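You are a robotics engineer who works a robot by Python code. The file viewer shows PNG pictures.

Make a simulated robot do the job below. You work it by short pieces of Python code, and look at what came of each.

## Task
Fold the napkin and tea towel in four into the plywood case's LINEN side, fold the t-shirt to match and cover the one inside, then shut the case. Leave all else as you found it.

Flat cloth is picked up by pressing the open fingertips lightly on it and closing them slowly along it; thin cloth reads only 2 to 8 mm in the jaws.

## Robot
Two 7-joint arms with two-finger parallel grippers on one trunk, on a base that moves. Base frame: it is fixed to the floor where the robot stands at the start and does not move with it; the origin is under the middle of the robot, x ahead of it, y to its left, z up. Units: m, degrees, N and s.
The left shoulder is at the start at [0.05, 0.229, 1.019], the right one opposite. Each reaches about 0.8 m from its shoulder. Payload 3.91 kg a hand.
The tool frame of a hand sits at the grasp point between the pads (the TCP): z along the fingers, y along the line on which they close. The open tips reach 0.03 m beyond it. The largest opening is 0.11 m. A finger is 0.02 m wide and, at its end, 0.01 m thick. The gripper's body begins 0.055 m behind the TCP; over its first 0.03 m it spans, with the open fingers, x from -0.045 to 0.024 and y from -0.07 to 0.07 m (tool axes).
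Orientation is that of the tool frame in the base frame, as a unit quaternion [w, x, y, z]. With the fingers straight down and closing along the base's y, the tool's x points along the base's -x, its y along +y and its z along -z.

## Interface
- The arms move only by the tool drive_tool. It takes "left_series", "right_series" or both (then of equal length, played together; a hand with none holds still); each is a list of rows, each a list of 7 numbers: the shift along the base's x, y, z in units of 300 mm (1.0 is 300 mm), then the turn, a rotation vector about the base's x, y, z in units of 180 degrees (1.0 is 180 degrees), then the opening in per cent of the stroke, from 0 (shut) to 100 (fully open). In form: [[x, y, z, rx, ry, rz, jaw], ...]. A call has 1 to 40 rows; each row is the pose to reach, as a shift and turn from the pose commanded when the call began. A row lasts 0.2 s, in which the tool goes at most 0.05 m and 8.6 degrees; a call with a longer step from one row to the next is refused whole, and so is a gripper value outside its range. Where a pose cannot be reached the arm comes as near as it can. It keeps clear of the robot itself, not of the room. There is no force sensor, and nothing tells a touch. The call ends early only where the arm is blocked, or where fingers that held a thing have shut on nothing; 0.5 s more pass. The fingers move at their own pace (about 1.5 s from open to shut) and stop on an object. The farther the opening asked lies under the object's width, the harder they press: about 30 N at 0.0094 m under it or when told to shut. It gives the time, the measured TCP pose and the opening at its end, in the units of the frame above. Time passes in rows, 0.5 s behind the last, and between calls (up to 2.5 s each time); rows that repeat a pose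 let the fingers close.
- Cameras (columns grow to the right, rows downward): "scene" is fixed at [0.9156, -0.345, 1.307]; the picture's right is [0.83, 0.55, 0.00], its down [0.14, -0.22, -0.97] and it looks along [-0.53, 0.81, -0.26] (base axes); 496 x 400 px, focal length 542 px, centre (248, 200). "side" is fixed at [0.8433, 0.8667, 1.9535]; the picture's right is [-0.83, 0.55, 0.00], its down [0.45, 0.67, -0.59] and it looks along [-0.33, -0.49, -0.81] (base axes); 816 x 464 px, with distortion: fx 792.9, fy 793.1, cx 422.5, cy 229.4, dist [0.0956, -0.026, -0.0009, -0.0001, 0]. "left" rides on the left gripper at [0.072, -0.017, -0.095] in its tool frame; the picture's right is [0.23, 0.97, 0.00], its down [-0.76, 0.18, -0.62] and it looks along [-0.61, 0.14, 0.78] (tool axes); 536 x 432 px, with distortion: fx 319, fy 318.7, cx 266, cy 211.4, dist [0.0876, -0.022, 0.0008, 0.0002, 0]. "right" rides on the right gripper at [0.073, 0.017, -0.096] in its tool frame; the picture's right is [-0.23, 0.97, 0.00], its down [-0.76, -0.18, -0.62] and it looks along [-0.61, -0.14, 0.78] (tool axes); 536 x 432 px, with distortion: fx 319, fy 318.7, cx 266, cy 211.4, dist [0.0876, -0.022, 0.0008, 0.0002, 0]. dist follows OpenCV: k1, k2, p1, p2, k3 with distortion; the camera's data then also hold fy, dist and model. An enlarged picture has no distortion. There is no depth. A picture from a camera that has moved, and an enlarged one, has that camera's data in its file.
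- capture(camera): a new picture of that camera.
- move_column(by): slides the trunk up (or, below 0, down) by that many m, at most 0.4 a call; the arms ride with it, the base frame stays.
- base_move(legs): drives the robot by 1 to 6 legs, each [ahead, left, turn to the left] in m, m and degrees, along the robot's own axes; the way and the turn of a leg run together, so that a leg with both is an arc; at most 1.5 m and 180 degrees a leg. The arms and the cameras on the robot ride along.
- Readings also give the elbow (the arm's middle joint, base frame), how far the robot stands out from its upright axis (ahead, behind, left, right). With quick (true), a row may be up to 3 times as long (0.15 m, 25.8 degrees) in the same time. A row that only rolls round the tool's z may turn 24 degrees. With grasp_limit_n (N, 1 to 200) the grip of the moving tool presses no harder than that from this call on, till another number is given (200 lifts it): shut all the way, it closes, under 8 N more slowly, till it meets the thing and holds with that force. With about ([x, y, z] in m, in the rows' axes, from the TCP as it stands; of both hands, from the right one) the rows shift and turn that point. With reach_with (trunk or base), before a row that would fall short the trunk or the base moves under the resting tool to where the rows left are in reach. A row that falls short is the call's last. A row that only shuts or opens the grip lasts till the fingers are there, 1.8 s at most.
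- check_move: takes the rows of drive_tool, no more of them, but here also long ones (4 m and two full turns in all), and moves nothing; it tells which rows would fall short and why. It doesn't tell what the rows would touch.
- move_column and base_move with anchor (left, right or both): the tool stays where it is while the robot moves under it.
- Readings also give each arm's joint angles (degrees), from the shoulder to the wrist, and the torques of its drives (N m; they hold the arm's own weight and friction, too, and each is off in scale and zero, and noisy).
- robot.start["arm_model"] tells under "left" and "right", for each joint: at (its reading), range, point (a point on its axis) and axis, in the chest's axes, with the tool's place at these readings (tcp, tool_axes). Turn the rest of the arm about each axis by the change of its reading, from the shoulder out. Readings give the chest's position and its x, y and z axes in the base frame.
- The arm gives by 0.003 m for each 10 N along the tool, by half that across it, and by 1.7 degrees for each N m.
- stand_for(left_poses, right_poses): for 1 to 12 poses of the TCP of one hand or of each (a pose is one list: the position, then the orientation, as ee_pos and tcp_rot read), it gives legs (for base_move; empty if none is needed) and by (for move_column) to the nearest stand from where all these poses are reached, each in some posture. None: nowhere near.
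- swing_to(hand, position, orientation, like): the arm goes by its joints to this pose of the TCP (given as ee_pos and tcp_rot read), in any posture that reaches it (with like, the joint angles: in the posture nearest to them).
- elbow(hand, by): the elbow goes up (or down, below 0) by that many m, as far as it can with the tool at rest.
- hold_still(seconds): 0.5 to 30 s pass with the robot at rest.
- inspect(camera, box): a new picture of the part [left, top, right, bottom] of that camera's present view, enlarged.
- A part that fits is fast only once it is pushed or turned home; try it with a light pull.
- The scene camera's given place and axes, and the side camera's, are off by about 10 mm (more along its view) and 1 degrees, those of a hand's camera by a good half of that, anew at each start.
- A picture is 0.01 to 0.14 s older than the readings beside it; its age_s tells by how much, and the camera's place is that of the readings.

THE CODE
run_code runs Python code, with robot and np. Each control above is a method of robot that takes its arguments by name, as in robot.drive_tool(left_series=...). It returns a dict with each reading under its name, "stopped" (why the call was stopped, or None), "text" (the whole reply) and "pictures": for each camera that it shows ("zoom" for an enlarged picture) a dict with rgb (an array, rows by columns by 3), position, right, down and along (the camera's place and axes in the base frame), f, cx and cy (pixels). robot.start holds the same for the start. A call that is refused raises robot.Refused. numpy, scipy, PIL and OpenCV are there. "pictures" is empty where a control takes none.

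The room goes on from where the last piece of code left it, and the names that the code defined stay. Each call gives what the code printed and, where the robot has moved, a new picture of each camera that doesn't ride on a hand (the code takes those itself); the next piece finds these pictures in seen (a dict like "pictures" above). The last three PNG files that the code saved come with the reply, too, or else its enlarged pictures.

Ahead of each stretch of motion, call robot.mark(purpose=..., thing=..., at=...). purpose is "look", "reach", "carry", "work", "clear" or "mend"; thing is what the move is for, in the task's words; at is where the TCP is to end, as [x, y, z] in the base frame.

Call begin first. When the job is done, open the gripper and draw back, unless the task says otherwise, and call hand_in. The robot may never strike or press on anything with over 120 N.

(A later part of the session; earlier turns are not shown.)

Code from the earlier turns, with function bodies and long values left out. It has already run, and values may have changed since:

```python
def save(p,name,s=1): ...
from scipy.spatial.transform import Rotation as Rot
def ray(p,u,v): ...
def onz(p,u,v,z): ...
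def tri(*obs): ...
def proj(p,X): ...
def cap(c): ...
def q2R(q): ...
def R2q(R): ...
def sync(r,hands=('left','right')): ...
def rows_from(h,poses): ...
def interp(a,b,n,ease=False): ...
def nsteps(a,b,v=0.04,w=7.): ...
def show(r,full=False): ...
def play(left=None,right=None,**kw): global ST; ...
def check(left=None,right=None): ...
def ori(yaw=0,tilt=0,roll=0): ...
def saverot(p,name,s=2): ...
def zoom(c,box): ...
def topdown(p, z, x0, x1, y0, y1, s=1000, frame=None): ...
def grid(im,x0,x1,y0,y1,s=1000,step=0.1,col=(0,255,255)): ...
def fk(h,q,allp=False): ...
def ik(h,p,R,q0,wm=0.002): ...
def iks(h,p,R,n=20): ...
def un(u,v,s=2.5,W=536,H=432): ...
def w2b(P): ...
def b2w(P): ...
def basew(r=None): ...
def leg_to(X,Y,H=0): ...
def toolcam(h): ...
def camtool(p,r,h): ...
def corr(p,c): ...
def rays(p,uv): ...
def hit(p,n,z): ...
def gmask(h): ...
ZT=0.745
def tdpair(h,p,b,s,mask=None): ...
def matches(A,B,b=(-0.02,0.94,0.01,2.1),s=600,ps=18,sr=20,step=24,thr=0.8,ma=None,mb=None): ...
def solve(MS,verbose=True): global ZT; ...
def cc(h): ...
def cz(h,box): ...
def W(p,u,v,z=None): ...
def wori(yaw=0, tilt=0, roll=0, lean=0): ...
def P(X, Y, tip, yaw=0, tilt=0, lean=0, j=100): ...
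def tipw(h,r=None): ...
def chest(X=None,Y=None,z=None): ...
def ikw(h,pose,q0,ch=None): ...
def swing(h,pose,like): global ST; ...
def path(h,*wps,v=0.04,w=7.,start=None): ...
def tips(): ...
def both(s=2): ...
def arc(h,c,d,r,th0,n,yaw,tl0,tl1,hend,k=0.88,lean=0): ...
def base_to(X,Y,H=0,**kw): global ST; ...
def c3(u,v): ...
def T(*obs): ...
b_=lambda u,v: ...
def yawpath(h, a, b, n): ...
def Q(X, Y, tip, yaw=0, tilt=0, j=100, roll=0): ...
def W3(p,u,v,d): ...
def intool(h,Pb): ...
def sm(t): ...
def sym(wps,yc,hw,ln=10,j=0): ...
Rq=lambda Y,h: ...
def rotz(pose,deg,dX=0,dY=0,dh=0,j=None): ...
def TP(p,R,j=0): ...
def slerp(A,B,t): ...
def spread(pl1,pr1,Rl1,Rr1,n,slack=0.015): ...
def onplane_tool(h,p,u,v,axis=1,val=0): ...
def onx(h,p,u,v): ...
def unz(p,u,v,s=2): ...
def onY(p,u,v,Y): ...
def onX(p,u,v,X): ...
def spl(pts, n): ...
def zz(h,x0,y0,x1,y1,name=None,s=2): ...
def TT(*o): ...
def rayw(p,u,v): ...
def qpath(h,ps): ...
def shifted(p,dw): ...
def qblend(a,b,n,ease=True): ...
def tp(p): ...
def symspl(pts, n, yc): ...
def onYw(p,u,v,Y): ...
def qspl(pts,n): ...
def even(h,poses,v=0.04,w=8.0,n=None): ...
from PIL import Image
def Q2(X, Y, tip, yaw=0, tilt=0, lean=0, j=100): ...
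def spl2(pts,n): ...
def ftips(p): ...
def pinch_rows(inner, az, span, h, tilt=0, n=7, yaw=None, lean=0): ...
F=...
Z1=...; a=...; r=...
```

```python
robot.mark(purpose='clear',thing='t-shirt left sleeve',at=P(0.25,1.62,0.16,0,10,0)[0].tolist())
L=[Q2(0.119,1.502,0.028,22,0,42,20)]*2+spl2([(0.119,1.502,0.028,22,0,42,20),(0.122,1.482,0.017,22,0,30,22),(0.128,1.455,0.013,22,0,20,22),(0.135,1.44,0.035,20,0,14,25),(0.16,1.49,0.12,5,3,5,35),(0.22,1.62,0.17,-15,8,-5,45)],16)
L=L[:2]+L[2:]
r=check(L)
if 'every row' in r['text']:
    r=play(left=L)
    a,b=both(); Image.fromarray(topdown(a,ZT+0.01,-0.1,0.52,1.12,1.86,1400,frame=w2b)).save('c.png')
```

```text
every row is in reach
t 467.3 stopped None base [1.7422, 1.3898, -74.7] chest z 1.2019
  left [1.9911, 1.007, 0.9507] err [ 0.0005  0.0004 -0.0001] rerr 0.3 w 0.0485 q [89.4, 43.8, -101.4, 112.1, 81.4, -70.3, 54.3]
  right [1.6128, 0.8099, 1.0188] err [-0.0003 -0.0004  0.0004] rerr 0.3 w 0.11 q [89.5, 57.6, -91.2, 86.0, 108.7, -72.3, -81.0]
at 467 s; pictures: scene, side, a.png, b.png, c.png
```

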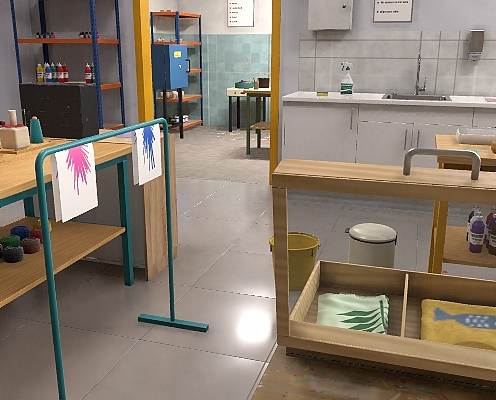

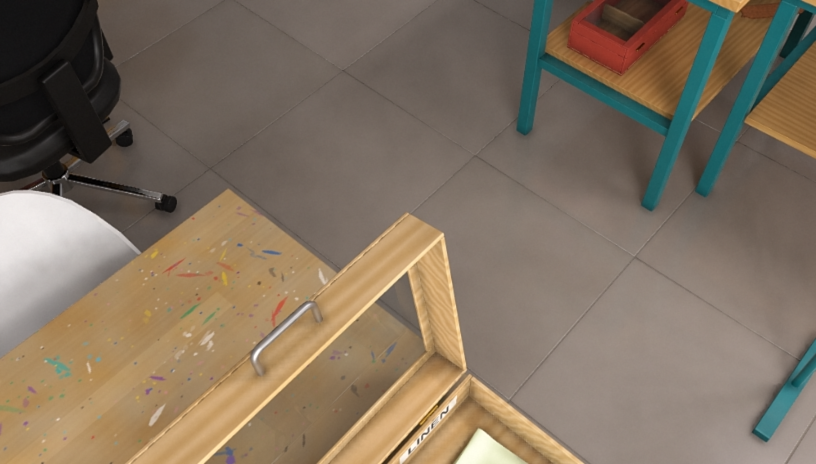

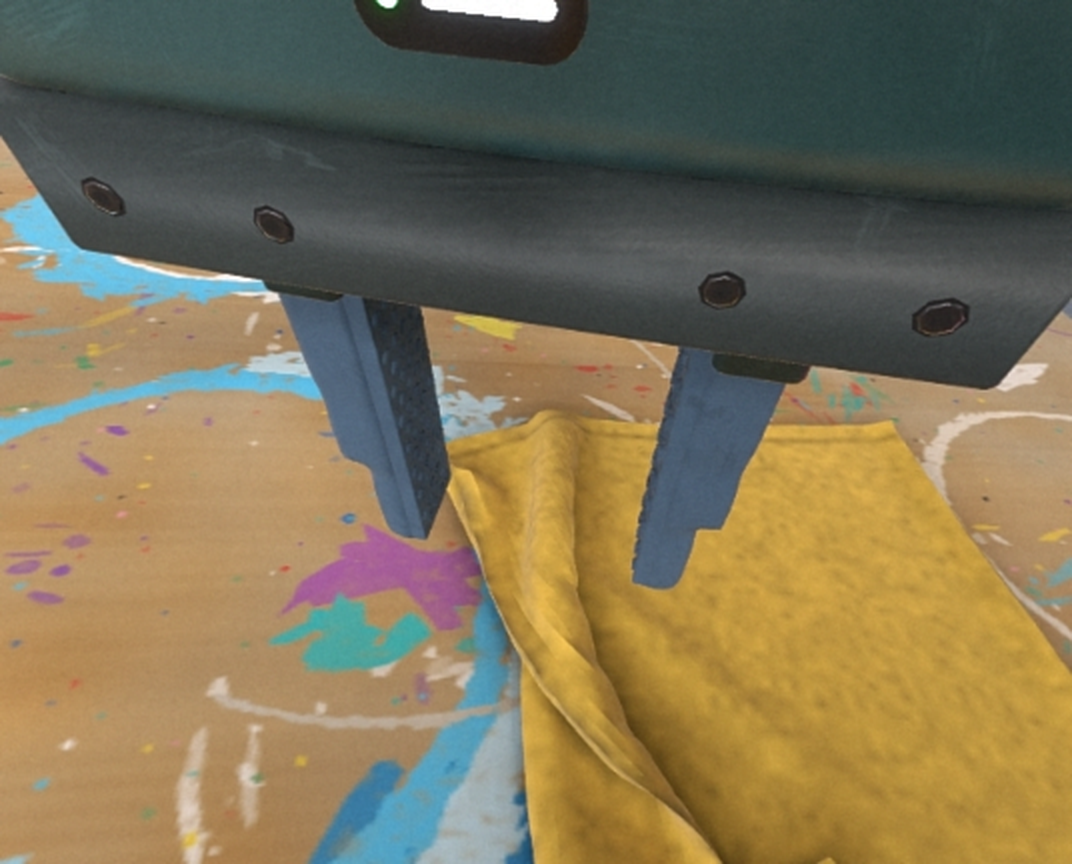

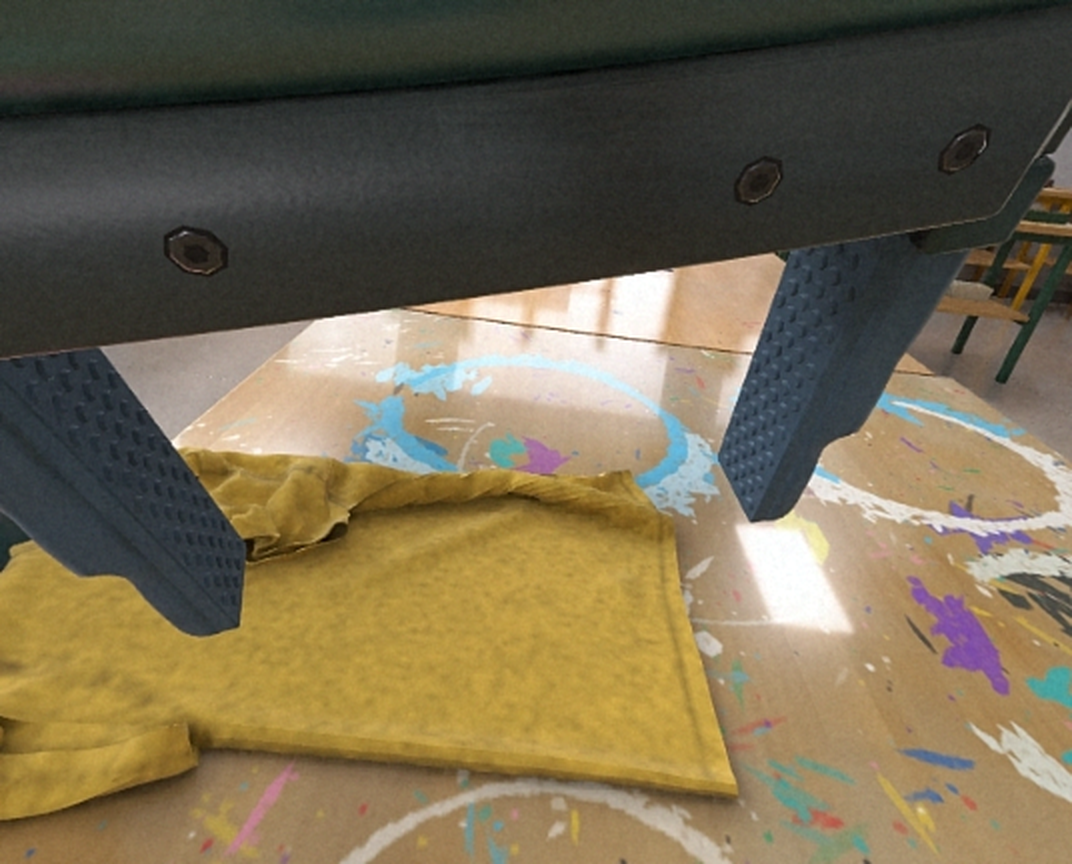

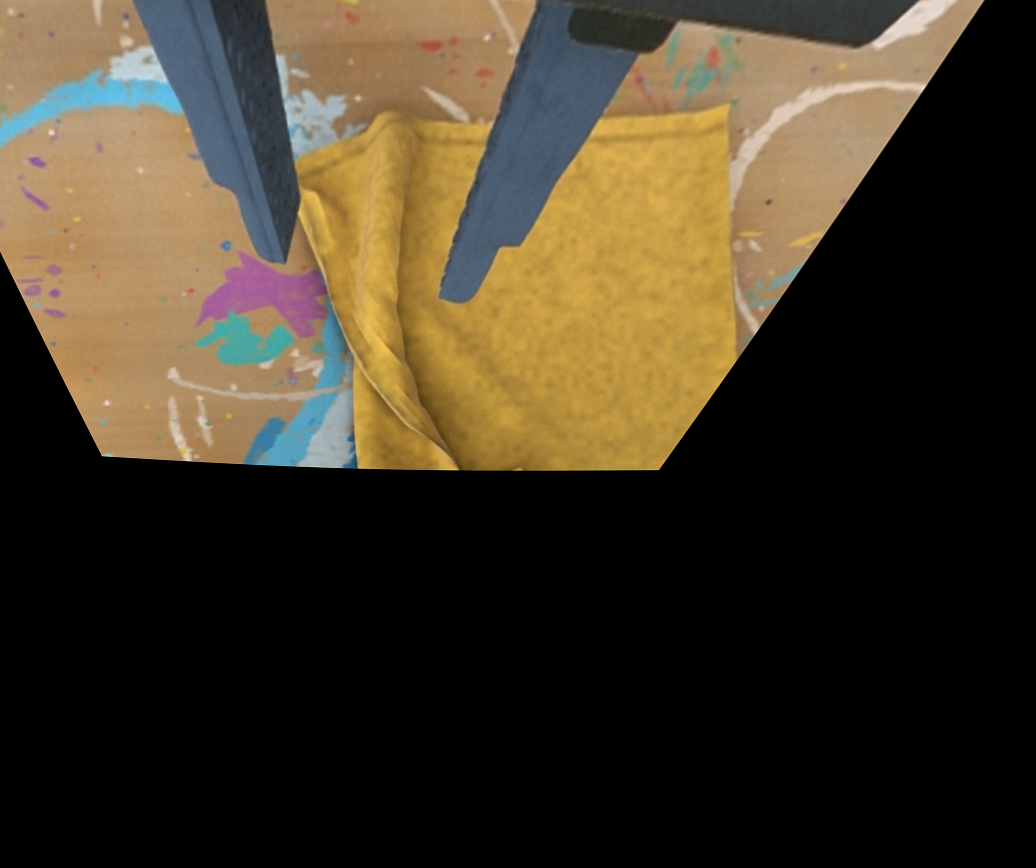

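```python
A1=a; Z1=zz('left',380,390,780,712,'a.png'); Z2=zz('left',440,560,816,863,'c.png'); Z3=zz('right',170,420,400,605,'b.png')
```

```text
at 467 s; pictures: a.png, c.png, b.png
```

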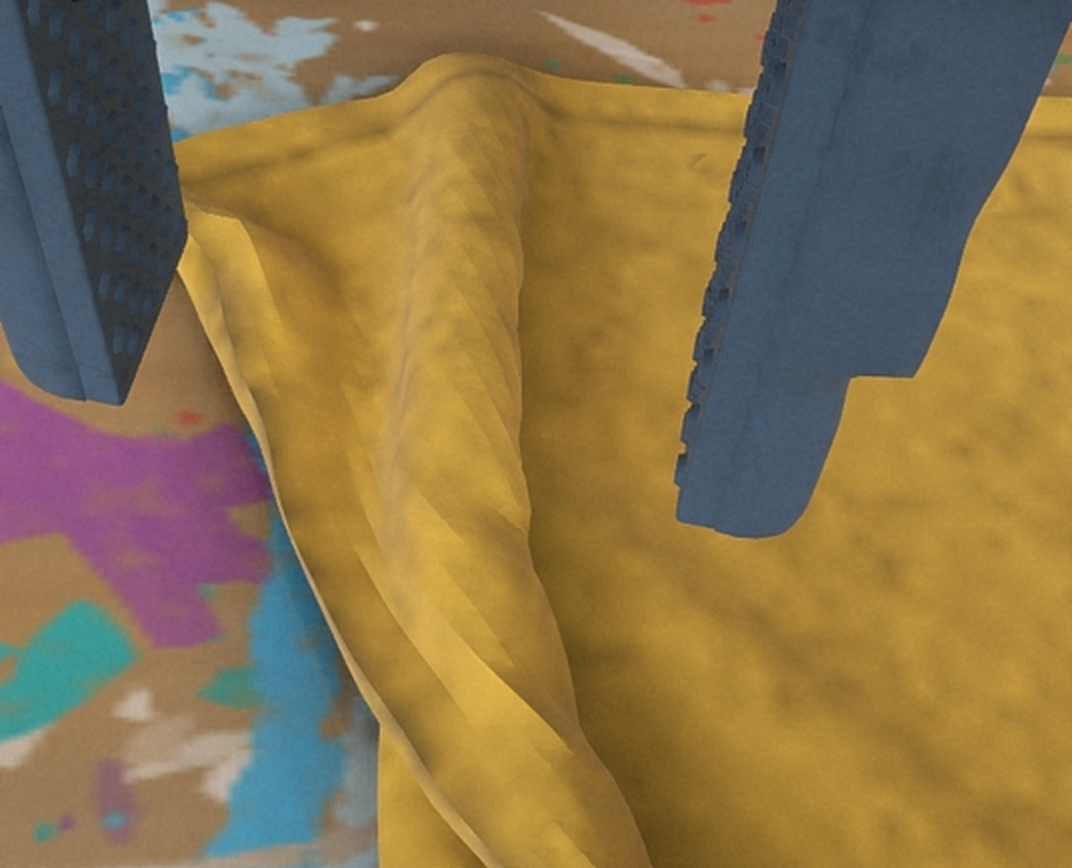

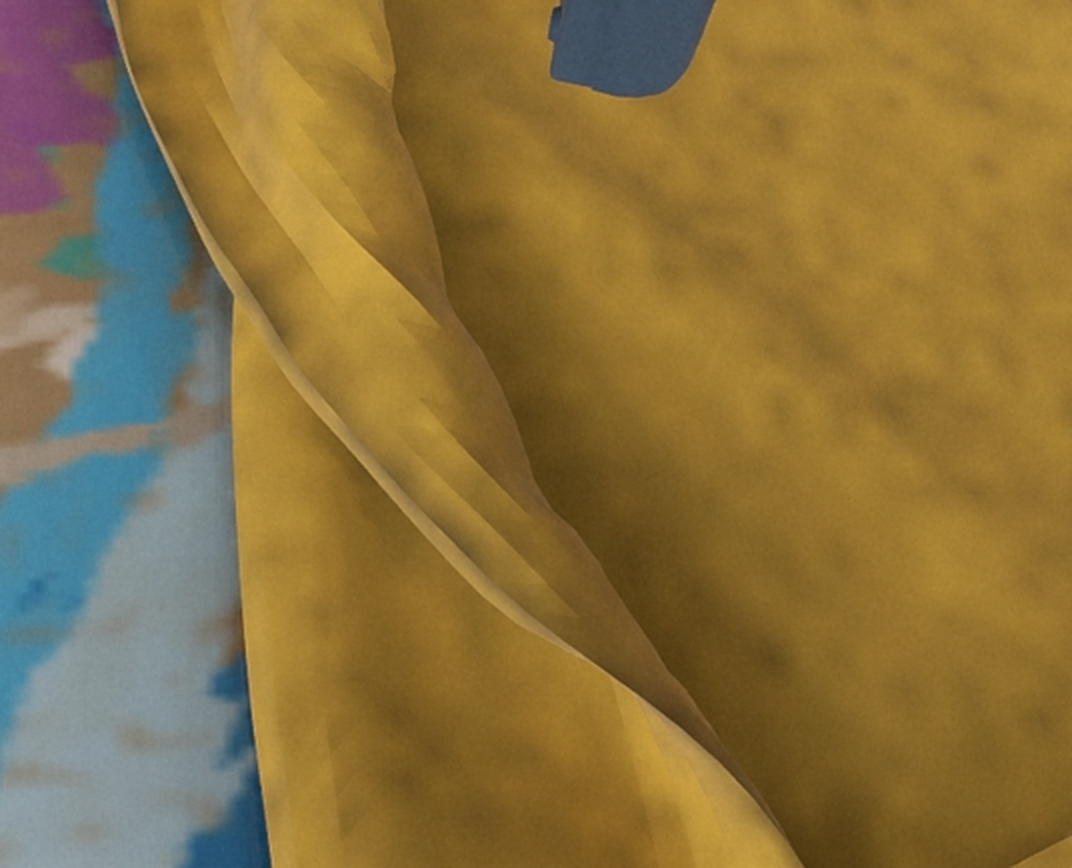

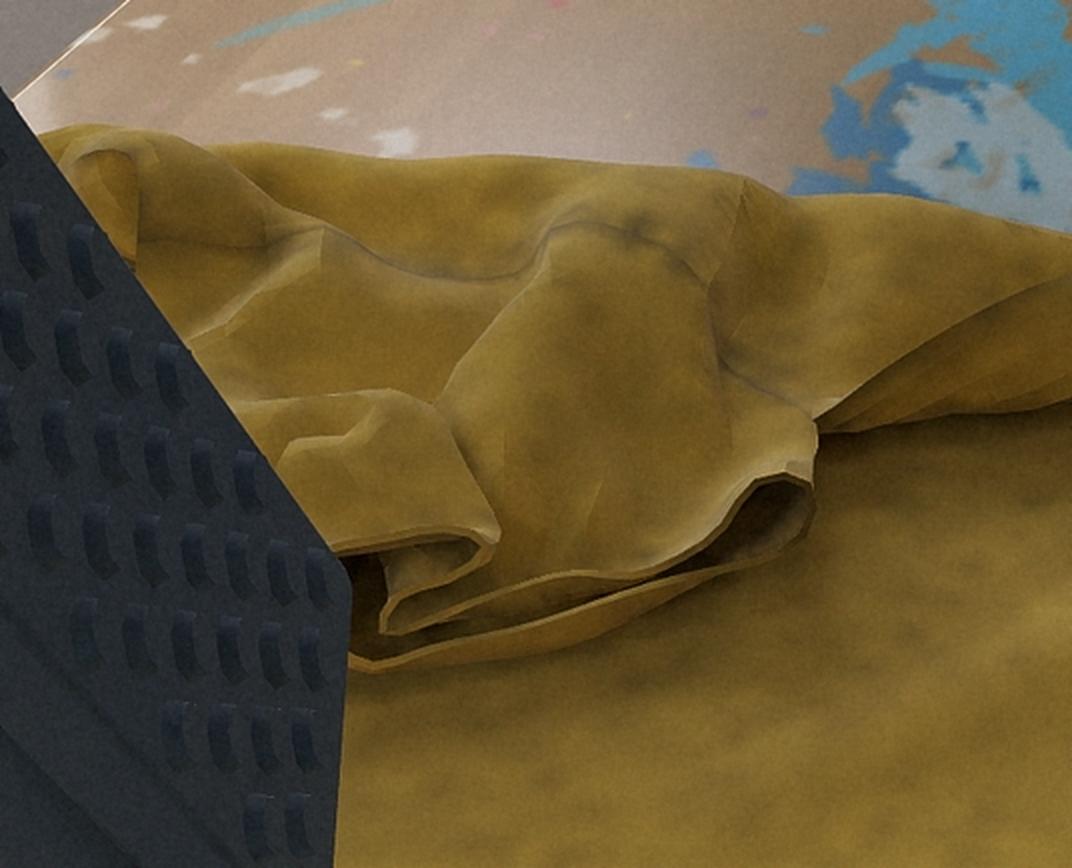

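```python
tg=P(0.335,1.675,0.085,5,10,-20,40)
robot.mark(purpose='reach',thing='t-shirt left side seam',at=tg[0].tolist())
r=play(left=path('left',tg+[6]))
a,b=both(); A2=a; Z4=zz('left',380,330,880,733,'c.png')
```

```text
t 468.9 stopped None base [1.7422, 1.3898, -74.7] chest z 1.2009
  left [2.0794, 0.9131, 0.8642] err [-0.0005 -0.0002  0.0003] rerr 0.3 w 0.0456 q [75.0, 43.0, -96.4, 79.5, 94.1, -51.9, 35.6]
  right [1.6129, 0.8099, 1.0189] err [-0.0002 -0.0004  0.0005] rerr 0.2 w 0.11 q [89.6, 57.6, -91.2, 86.0, 108.8, -72.4, -80.9]
at 469 s; pictures: scene, side, a.png, b.png, c.png
```

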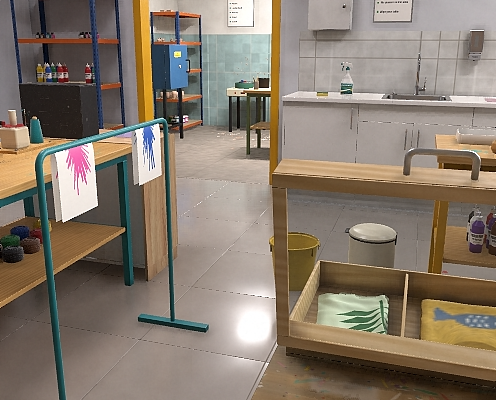

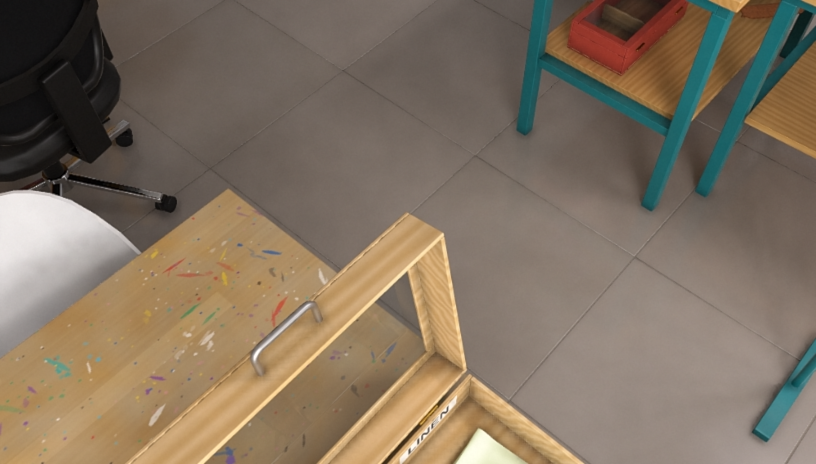

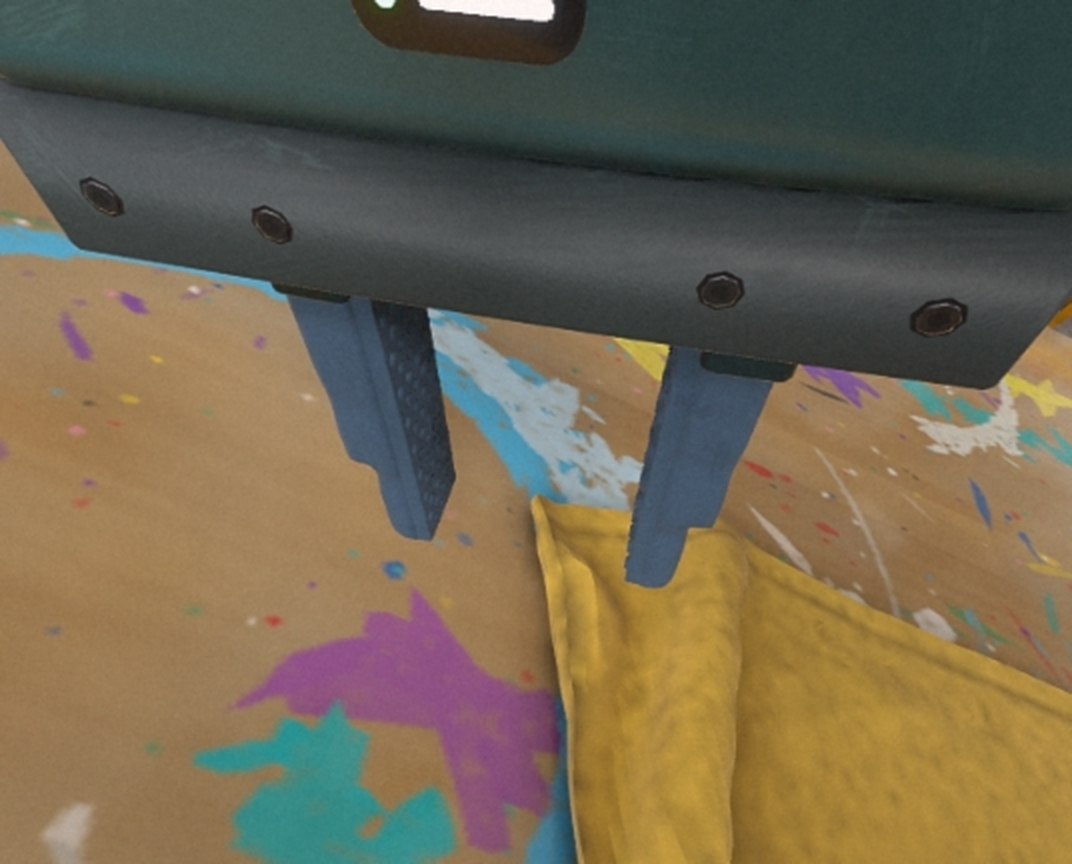

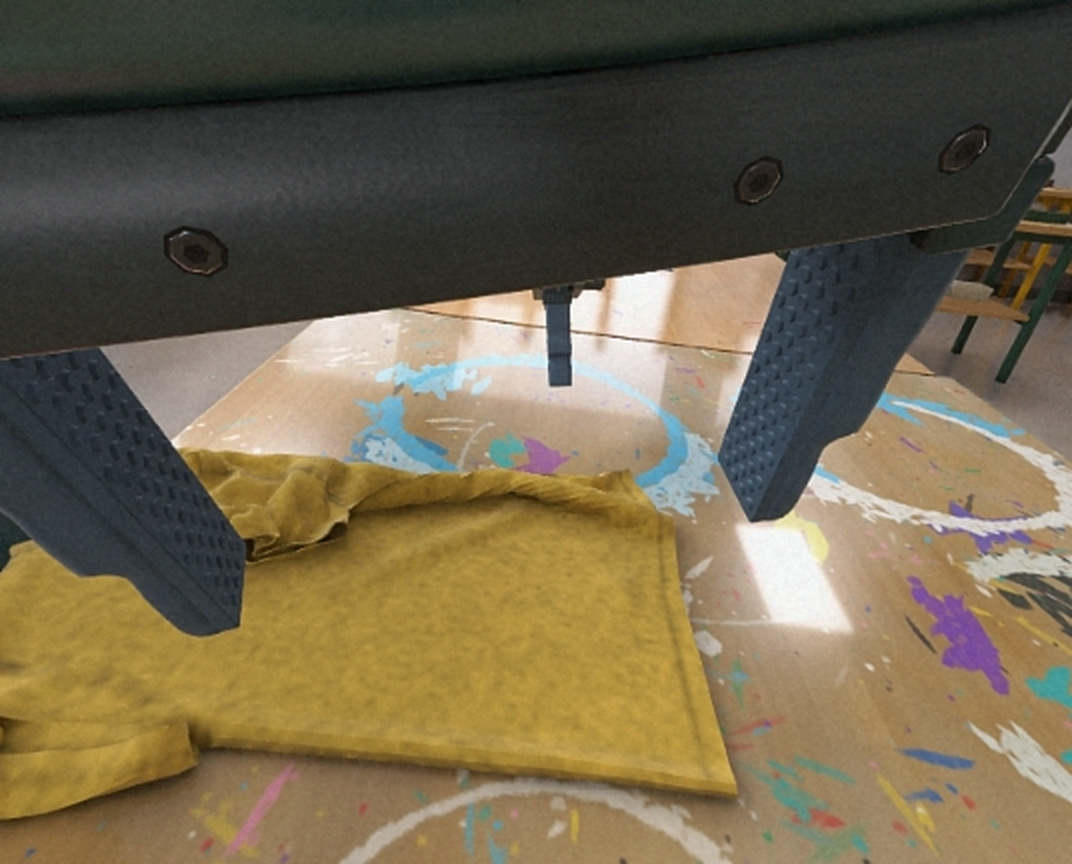

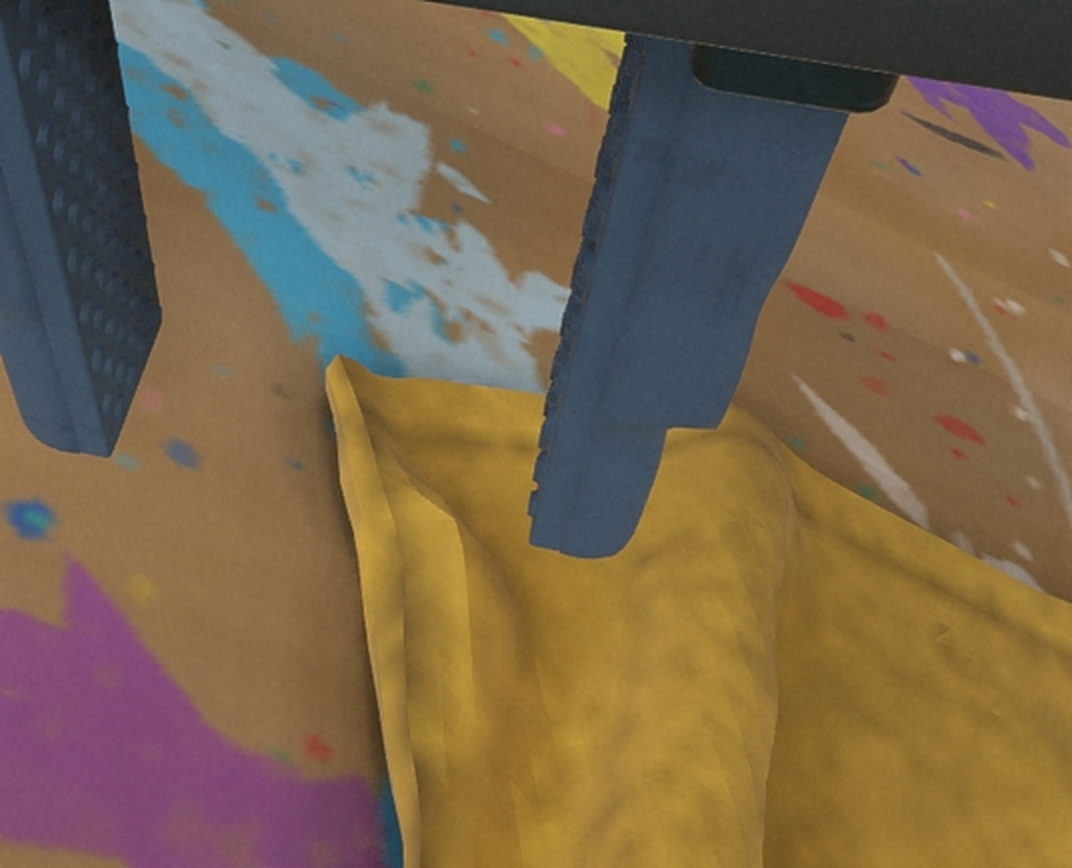

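```python
def curve(p1,pts1,p2,pts2,f1=unz,f2=unz):
    pts2=np.array(pts2,float); ts=np.linspace(0,len(pts2)-1,200)
    for u,v in pts1:
        best=None
        for t in ts:
            uv=[np.interp(t,np.arange(len(pts2)),pts2[:,k]) for k in (0,1)]
            x,e=tri((p1,*f1(p1,u,v)),(p2,*f2(p2,*uv)))
            if best is None or max(e)<best[1]: best=(x,max(e),t)
        print((u,v),np.round(b2w(best[0])-[0,0,ZT],4),round(best[1],4),round(best[2],2))
curve(Z1,[(180,270),(215,350),(250,420),(275,495),(310,585),(350,670)],A2,[(531,503),(538,555),(548,600),(557,665),(567,740),(571,790),(578,863)])
print('hump kink',TT((Z1,238,218),(Z4,455,518)))
print('paint',TT((Z1,190,416),(Z4,317,747)))
Z5=zz('right',500,440,700,600,'b.png')
print('corner',W(Z4,*unz(Z4,338,356),ZT+0.01))
```

```text
(180, 270) [0.368  1.647  0.0098] 0.0 1.99
(215, 350) [0.3433 1.6387 0.014 ] 0.0 3.02
(250, 420) [0.3282 1.6312 0.0114] 0.0 3.77
(275, 495) [0.3076 1.6263 0.0162] 0.0 5.07
(310, 585) [0.294  1.6186 0.0086] 0.001 6.0
(350, 670) [ 0.3029  1.6053 -0.0325] 0.0052 6.0
hump kink (array([0.3888, 1.6343, 0.0072]), np.float64(0.0021))
paint (array([ 0.3483,  1.6426, -0.013 ]), np.float64(0.0018))
corner [0.4123 1.6641 0.7612]
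at 469 s; pictures: b.png
```

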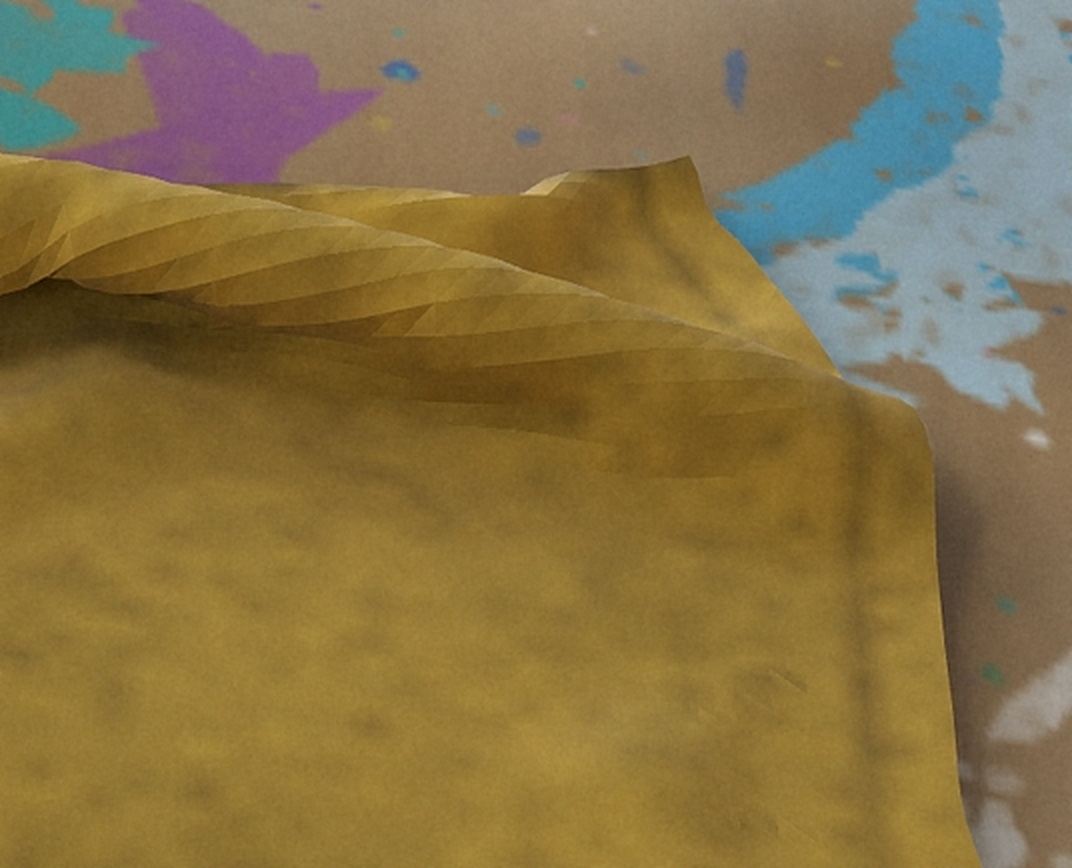

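```python
def align(p,pix,targets):
    # small rotation of camera p so that its pixels fall on the given table points (base frame)
    o=np.array(p['position']); A=[];B=[]
    for (u,v),t in zip(pix,targets):
        A.append(ray(p,u,v)[1]); d=t-o; B.append(d/np.linalg.norm(d))
    R,_=Rot.align_vectors(np.array(B),np.array(A)); return R
def turned(p,R):
    q=dict(p)
    for k in ('right','down','along'): q[k]=R.apply(np.array(p[k]))
    return q
m2=[unz(A2,394,570),unz(A2,196,760),unz(A2,232,708),unz(A2,527,677)]
m1=[unz(A1,348,518),unz(A1,272,640),unz(A1,282,612),unz(A1,451,546)]
tg_=[onz(A2,*m,ZT) for m in m2]
print([np.round(b2w(t),3) for t in tg_]); print([np.round(W(A1,*m),3) for m in m1])
R_=align(A1,m1,tg_); print(np.degrees(R_.as_rotvec()))
Z1c=turned(Z1,R_)
print('paint',TT((Z1c,190,416),(Z4,317,747)))
curve(Z1c,[(180,270),(215,350),(250,420),(275,495),(310,585)],A2,[(531,503),(538,555),(548,600),(557,665),(567,740),(571,790),(578,863)])
print('hump kink',TT((Z1c,238,218),(Z4,455,518)))
print('blue dot',TT((Z5,400,71),(Z4,30,518)),'corner',TT((Z5,690,156),(Z4,338,356)),'kink',TT((Z5,548,196),(Z4,455,518)))
```

```text
[array([0.359, 1.702, 0.751]), array([0.285, 1.725, 0.751]), array([0.299, 1.724, 0.751]), array([0.343, 1.644, 0.751])]
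[array([0.353, 1.701, 0.751]), array([0.28 , 1.723, 0.751]), array([0.294, 1.722, 0.751]), array([0.335, 1.643, 0.751])]
[-0.9247 -0.03    0.5901]
paint (array([0.343 , 1.6447, 0.0009]), np.float64(0.0003))
(180, 270) [ 0.3873  1.6491 -0.0032] 0.0 1.39
(215, 350) [0.3584 1.64   0.0043] 0.0001 2.56
(250, 420) [0.342  1.632  0.0021] 0.0 3.35
(275, 495) [0.3184 1.6268 0.0099] 0.0 4.43
(310, 585) [0.2988 1.6198 0.0097] 0.0 5.73
hump kink (array([0.3823, 1.6369, 0.0195]), np.float64(0.0005))
blue dot (array([0.3613, 1.703 , 0.0038]), np.float64(0.0038)) corner (array([0.4149, 1.6651, 0.0131]), np.float64(0.0041)) kink (array([0.3867, 1.6367, 0.0178]), np.float64(0.003))
at 469 s; pictures: none, as the robot has not moved
```

```python
pr=pinch_rows((0.407,1.622),112,0.046,-0.0005,tilt=13,yaw=22)
s=tp(pr[0])
L=path('left',P(s[0],s[1],0.04,22,13,0,42)+[4],P(s[0],s[1],0.01,22,13,0,42)+[2],pr[0]+[2])+pr
F=spl([(0.406,1.6245,-0.0005,22,13,0,0),(0.412,1.628,0.022,15,16,0,0),(0.421,1.61,0.045,6,20,8,0),(0.428,1.582,0.044,0,24,22,0),(0.431,1.558,0.022,0,26,36,0)],12)
r=check(L+F); print(qpath('left',L),qpath('left',L+F))
print(ftips(pr[0]))
```

```text
left hand would fall short: row 28, 29, 30 (row 28: the arm is stretched; short by 0.006 m and 2.0 degrees; the last pose is in reach with the trunk moved by -0.15 m; with reach_with the robot looks for a place from which the rows are in reach)
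[ 60.  11. -73.  43.  55. -64.  56.] [ 61. -22. -72.   8.  12. -69.  56.]
[array([ 0.3882,  1.6693, -0.0029]), array([0.4086, 1.6174, 0.0019])]
at 469 s; pictures: scene, side
```

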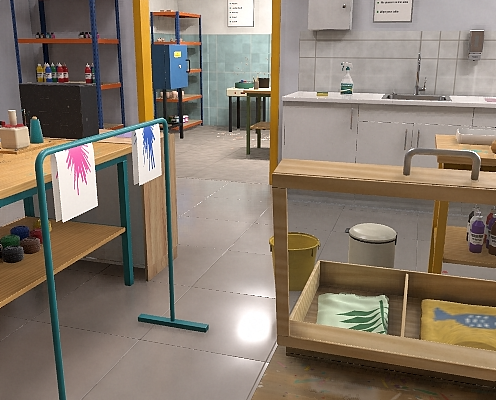

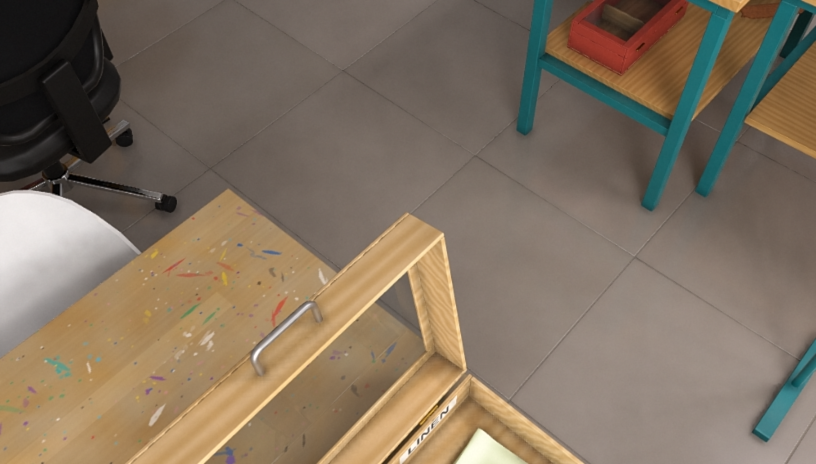

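```python
def pinch_rows(inner,az,span,h,tilt=0,n=7,yaw=None,lean=0):
    d=np.array([np.cos(np.radians(az)),np.sin(np.radians(az))]); out=[]
    ws=list(np.linspace(span,0.014,n))+[0.005,0.005,0.005]
    for i,w in enumerate(ws):
        c=np.array(inner)+d*w/2
        out.append(Q2(c[0],c[1],h,yaw,tilt,lean,w/0.0011 if i<n else 0))
    return out
pr=pinch_rows((0.407,1.622),112,0.046,-0.0014,tilt=12,yaw=22)
s=tp(pr[0])
L=path('left',Q2(s[0],s[1],0.04,22,12,0,42)+[4],Q2(s[0],s[1],0.01,22,12,0,42)+[2],pr[0]+[2])+pr
for tl,ln in ((32,32),(36,36),(30,26)):
    F=spl2([(0.406,1.6245,-0.0014,22,12,0,0),(0.412,1.628,0.022,15,16,0,0),(0.421,1.61,0.045,6,23,8,0),(0.428,1.582,0.044,0,tl-3,ln*0.62,0),(0.431,1.558,0.022,0,tl,ln,0)],12)
    r=check(L+F); print(qpath('left',L),qpath('left',L+F))
print(ftips(pr[0]))
```

```text
left hand would fall short: row 29, 30 (row 29: the arm is stretched; short by 0.003 m and 1.0 degrees; the last pose is in reach with the trunk moved by -0.05 m; with reach_with the robot looks for a place from which the rows are in reach)
[ 61.   7. -75.  37.  54. -67.  55.] [ 60. -22. -73.   8.  10. -65.  61.]
left hand would fall short: row 29, 30 (row 29: the arm is stretched; short by 0.006 m and 2.0 degrees; the last pose is in reach with the trunk moved by -0.1 m; with reach_with the robot looks for a place from which the rows are in reach)
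[ 61.   7. -75.  37.  54. -67.  55.] [ 59. -23. -73.   8.   3. -66.  67.]
left hand would fall short: row 30 (row 30: joint 2 at its end (1 is at the shoulder); short by 0.004 m and 1.0 degrees; the last pose is in reach with the trunk moved by -0.05 m; with reach_with the robot looks for a place from which the rows are in reach)
[ 61.   7. -75.  37.  54. -67.  55.] [ 61. -20. -74.   9.  17. -63.  56.]
[array([ 0.3879,  1.6693, -0.0014]), array([ 0.4089,  1.6174, -0.0014])]
at 469 s; pictures: scene, side
```

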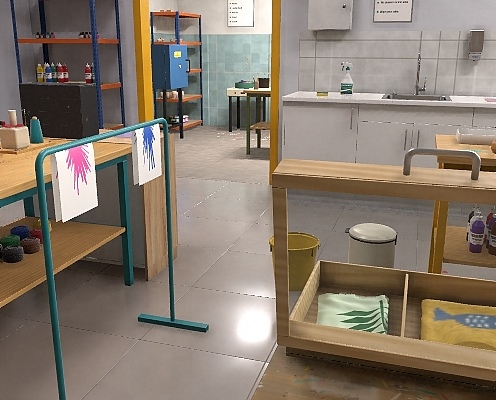

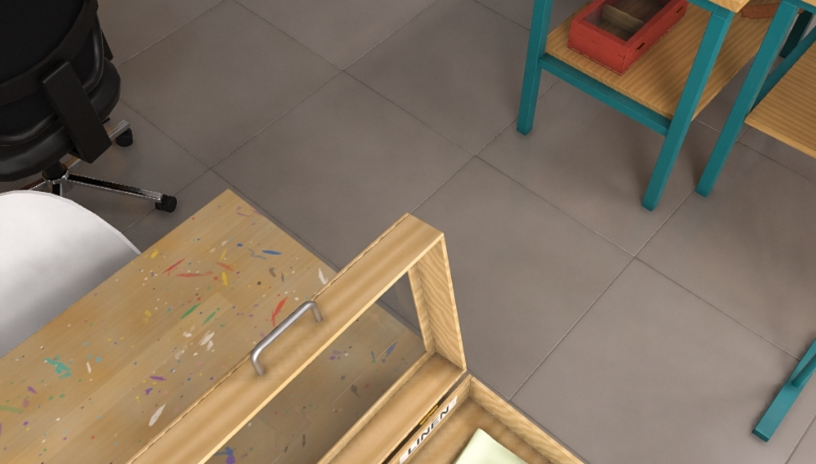

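```python
robot.mark(purpose='reach',thing='t-shirt left hem corner',at=pr[-1][0].tolist())
r=base_to(-0.218,1.385,0,anchor='both'); tips()
L=path('left',Q2(s[0],s[1],0.04,22,12,0,42)+[4],Q2(s[0],s[1],0.01,22,12,0,42)+[2],pr[0]+[2])+pr
F=spl2([(0.406,1.6245,-0.0014,22,12,0,0),(0.412,1.628,0.022,15,14,0,0),(0.421,1.61,0.045,6,17,8,0),(0.428,1.582,0.044,0,20,23,0),(0.431,1.558,0.022,0,22,38,0)],12)
r=check(L+F); print(qpath('left',L),qpath('left',L+F))
a,b=both(); Z4=zz('left',380,330,880,733,'c.png'); print('corner',W(Z4,*unz(Z4,338,356),ZT+0.01))
```

```text
base [-0.2157  1.3868  0.    ] None []
tips L [0.3347 1.6763 0.0858] R [0.3104 1.2213 0.2401] torq [12.02, 1.89, 4.31, 0.2, 0.14, 0.19, 0.07] [9.18, -0.01, 9.68, -0.56, 0.21, 0.43, 0.03]
left hand would fall short: row 30 (row 30: joint 4 at its end (1 is at the shoulder); short by 0.014 m and 4.0 degrees; the last pose is in reach with the trunk moved by -0.05 m; with reach_with the robot looks for a place from which the rows are in reach)
[ 59.  19. -71.  43.  55. -66.  48.] [ 62. -14. -69.   8.  13. -69.  48.]
corner [0.4118 1.666  0.7612]
at 472 s; pictures: scene, side, a.png, b.png, c.png
```

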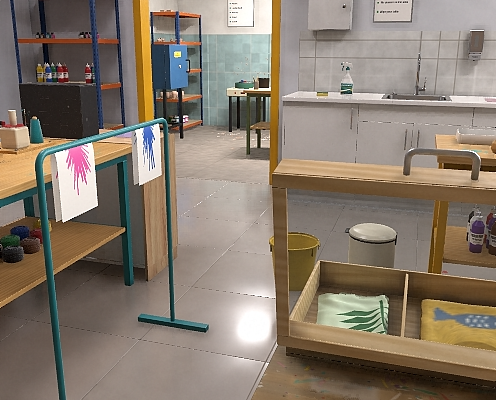

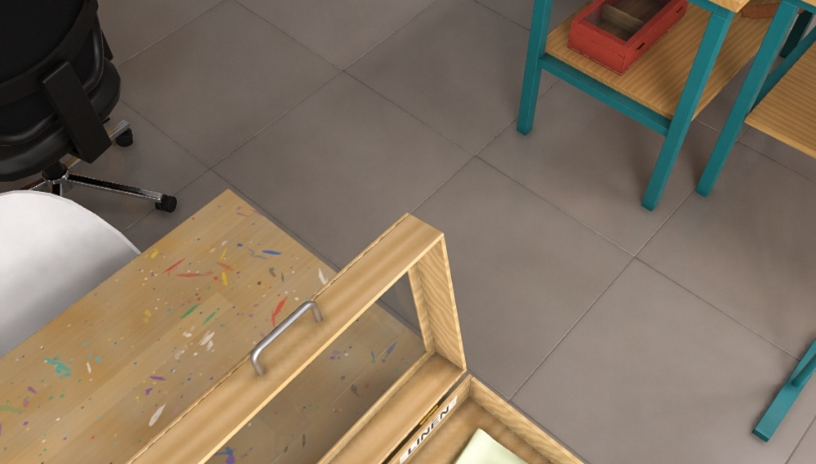

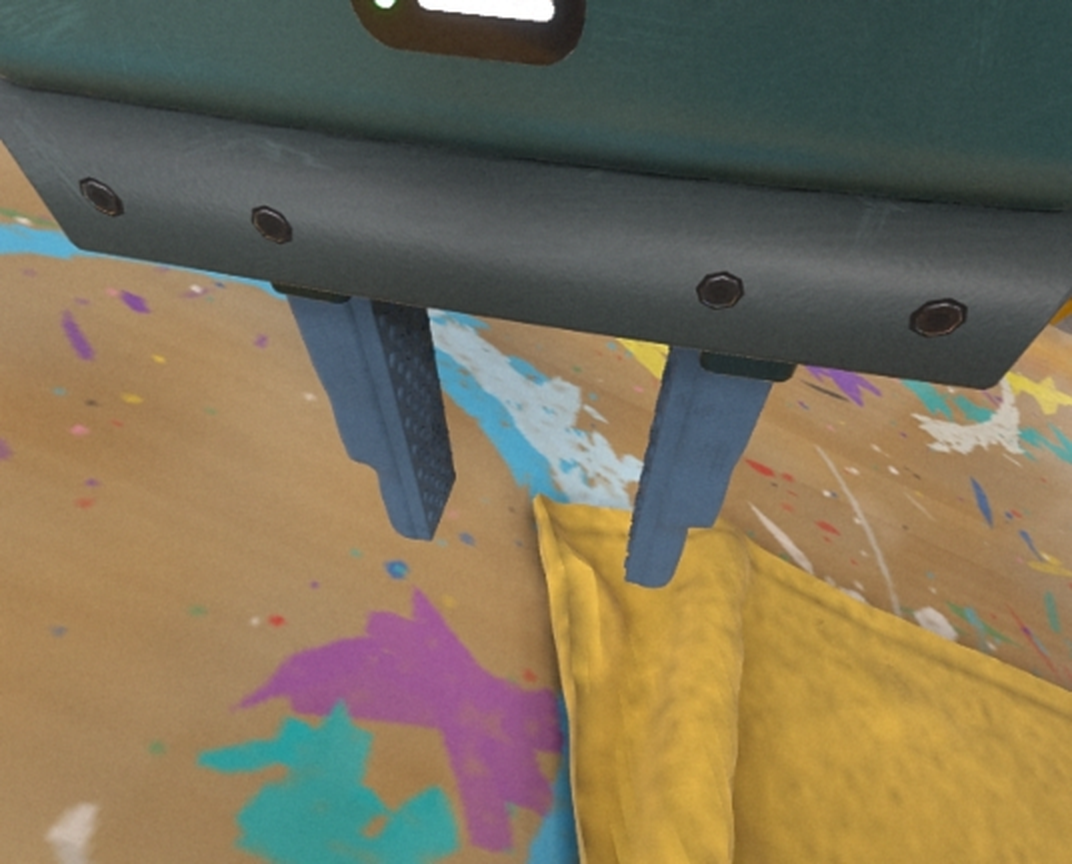

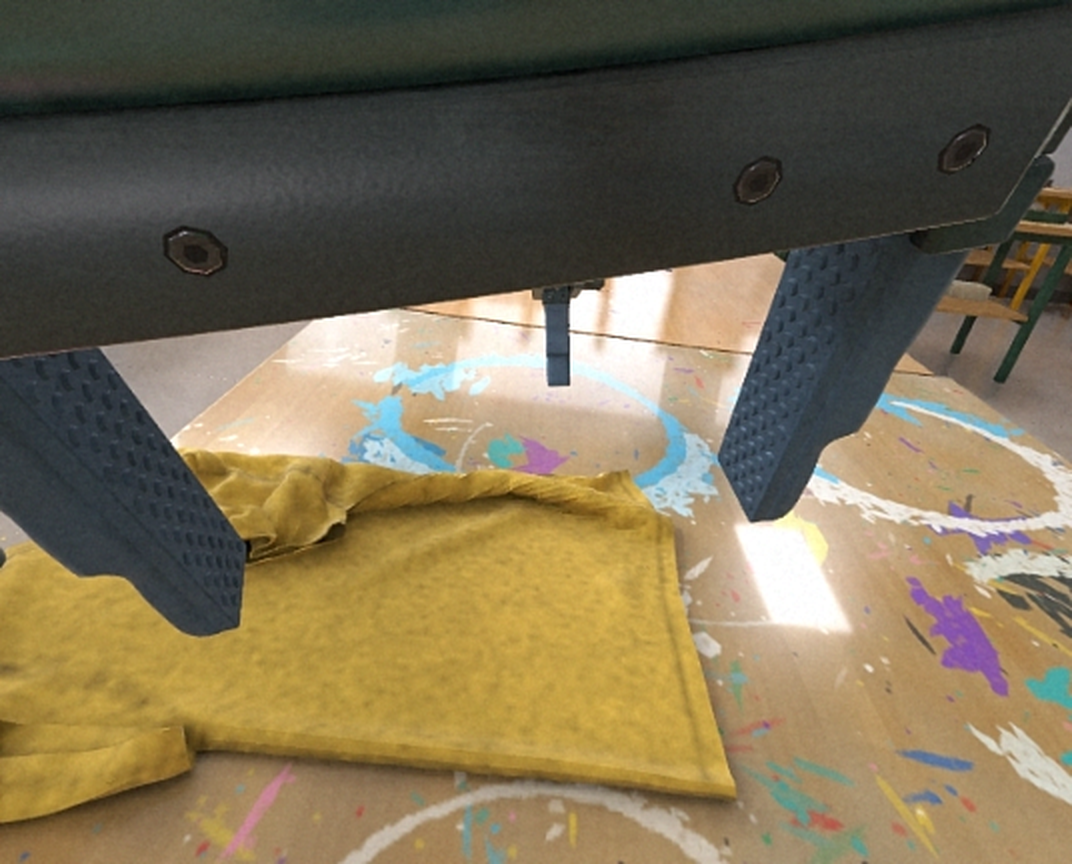

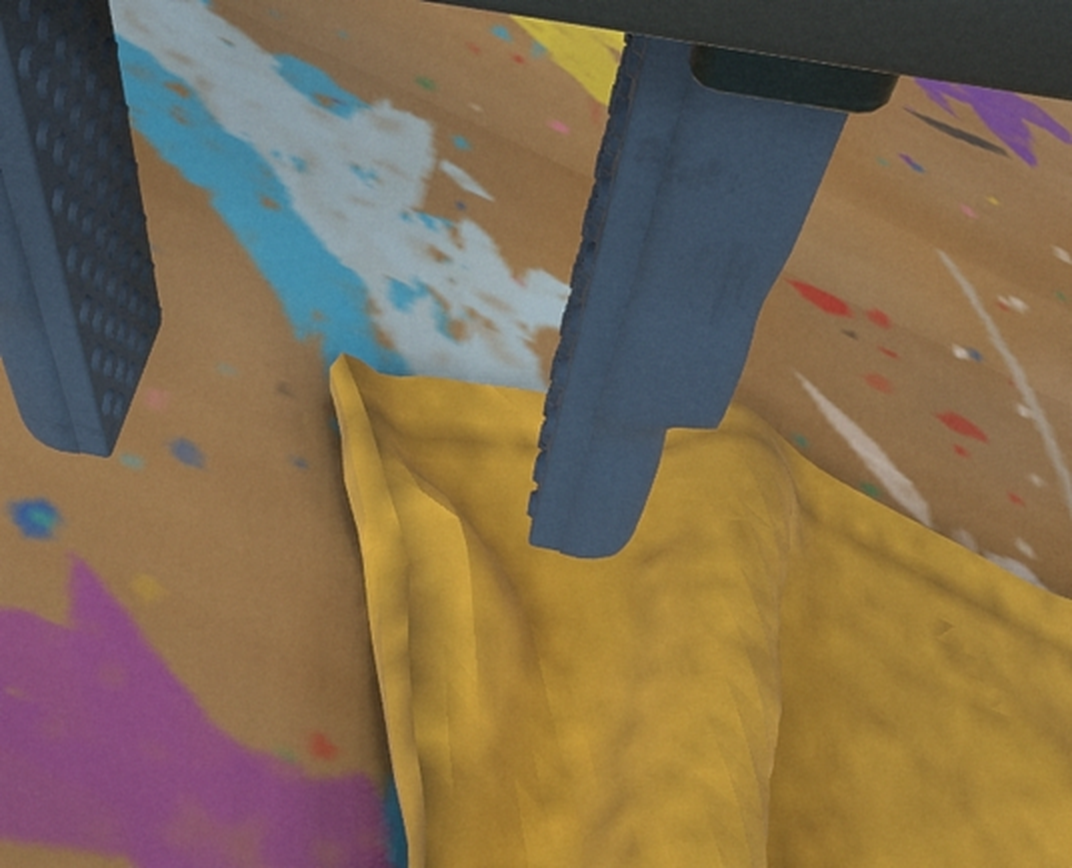

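```python
F=spl2([(0.406,1.6245,-0.0014,22,12,0,0),(0.412,1.628,0.022,15,15,0,0),(0.421,1.61,0.045,6,21,7,0),(0.427,1.582,0.044,0,27,20,0),(0.429,1.558,0.022,0,31,33,0)],12)
r=check(L+F); print(qpath('left',L+F))
if 'every row' in r['text']:
    r=play(left=L+F[:6])
    a,b=both(); Z5=zz('right',420,380,720,620,'c.png')
```

```text
every row is in reach
[ 58.  -2. -76.  32.  14. -74.  60.]
t 476.8 stopped None base [1.6486, 1.3617, -74.8] chest z 1.2025
  left [2.017, 0.8112, 0.8231] err [ 0.     -0.0003 -0.0003] rerr 0.4 w 0.0031 q [78.3, 21.0, -111.9, 57.8, 67.4, -54.9, 58.4]
  right [1.6142, 0.8102, 1.0184] err [-0.0003 -0.0001 -0.0001] rerr 0.0 w 0.11 q [90.0, 47.5, -92.0, 90.5, 104.4, -67.8, -66.4]
at 477 s; pictures: scene, side, a.png, b.png, c.png
```

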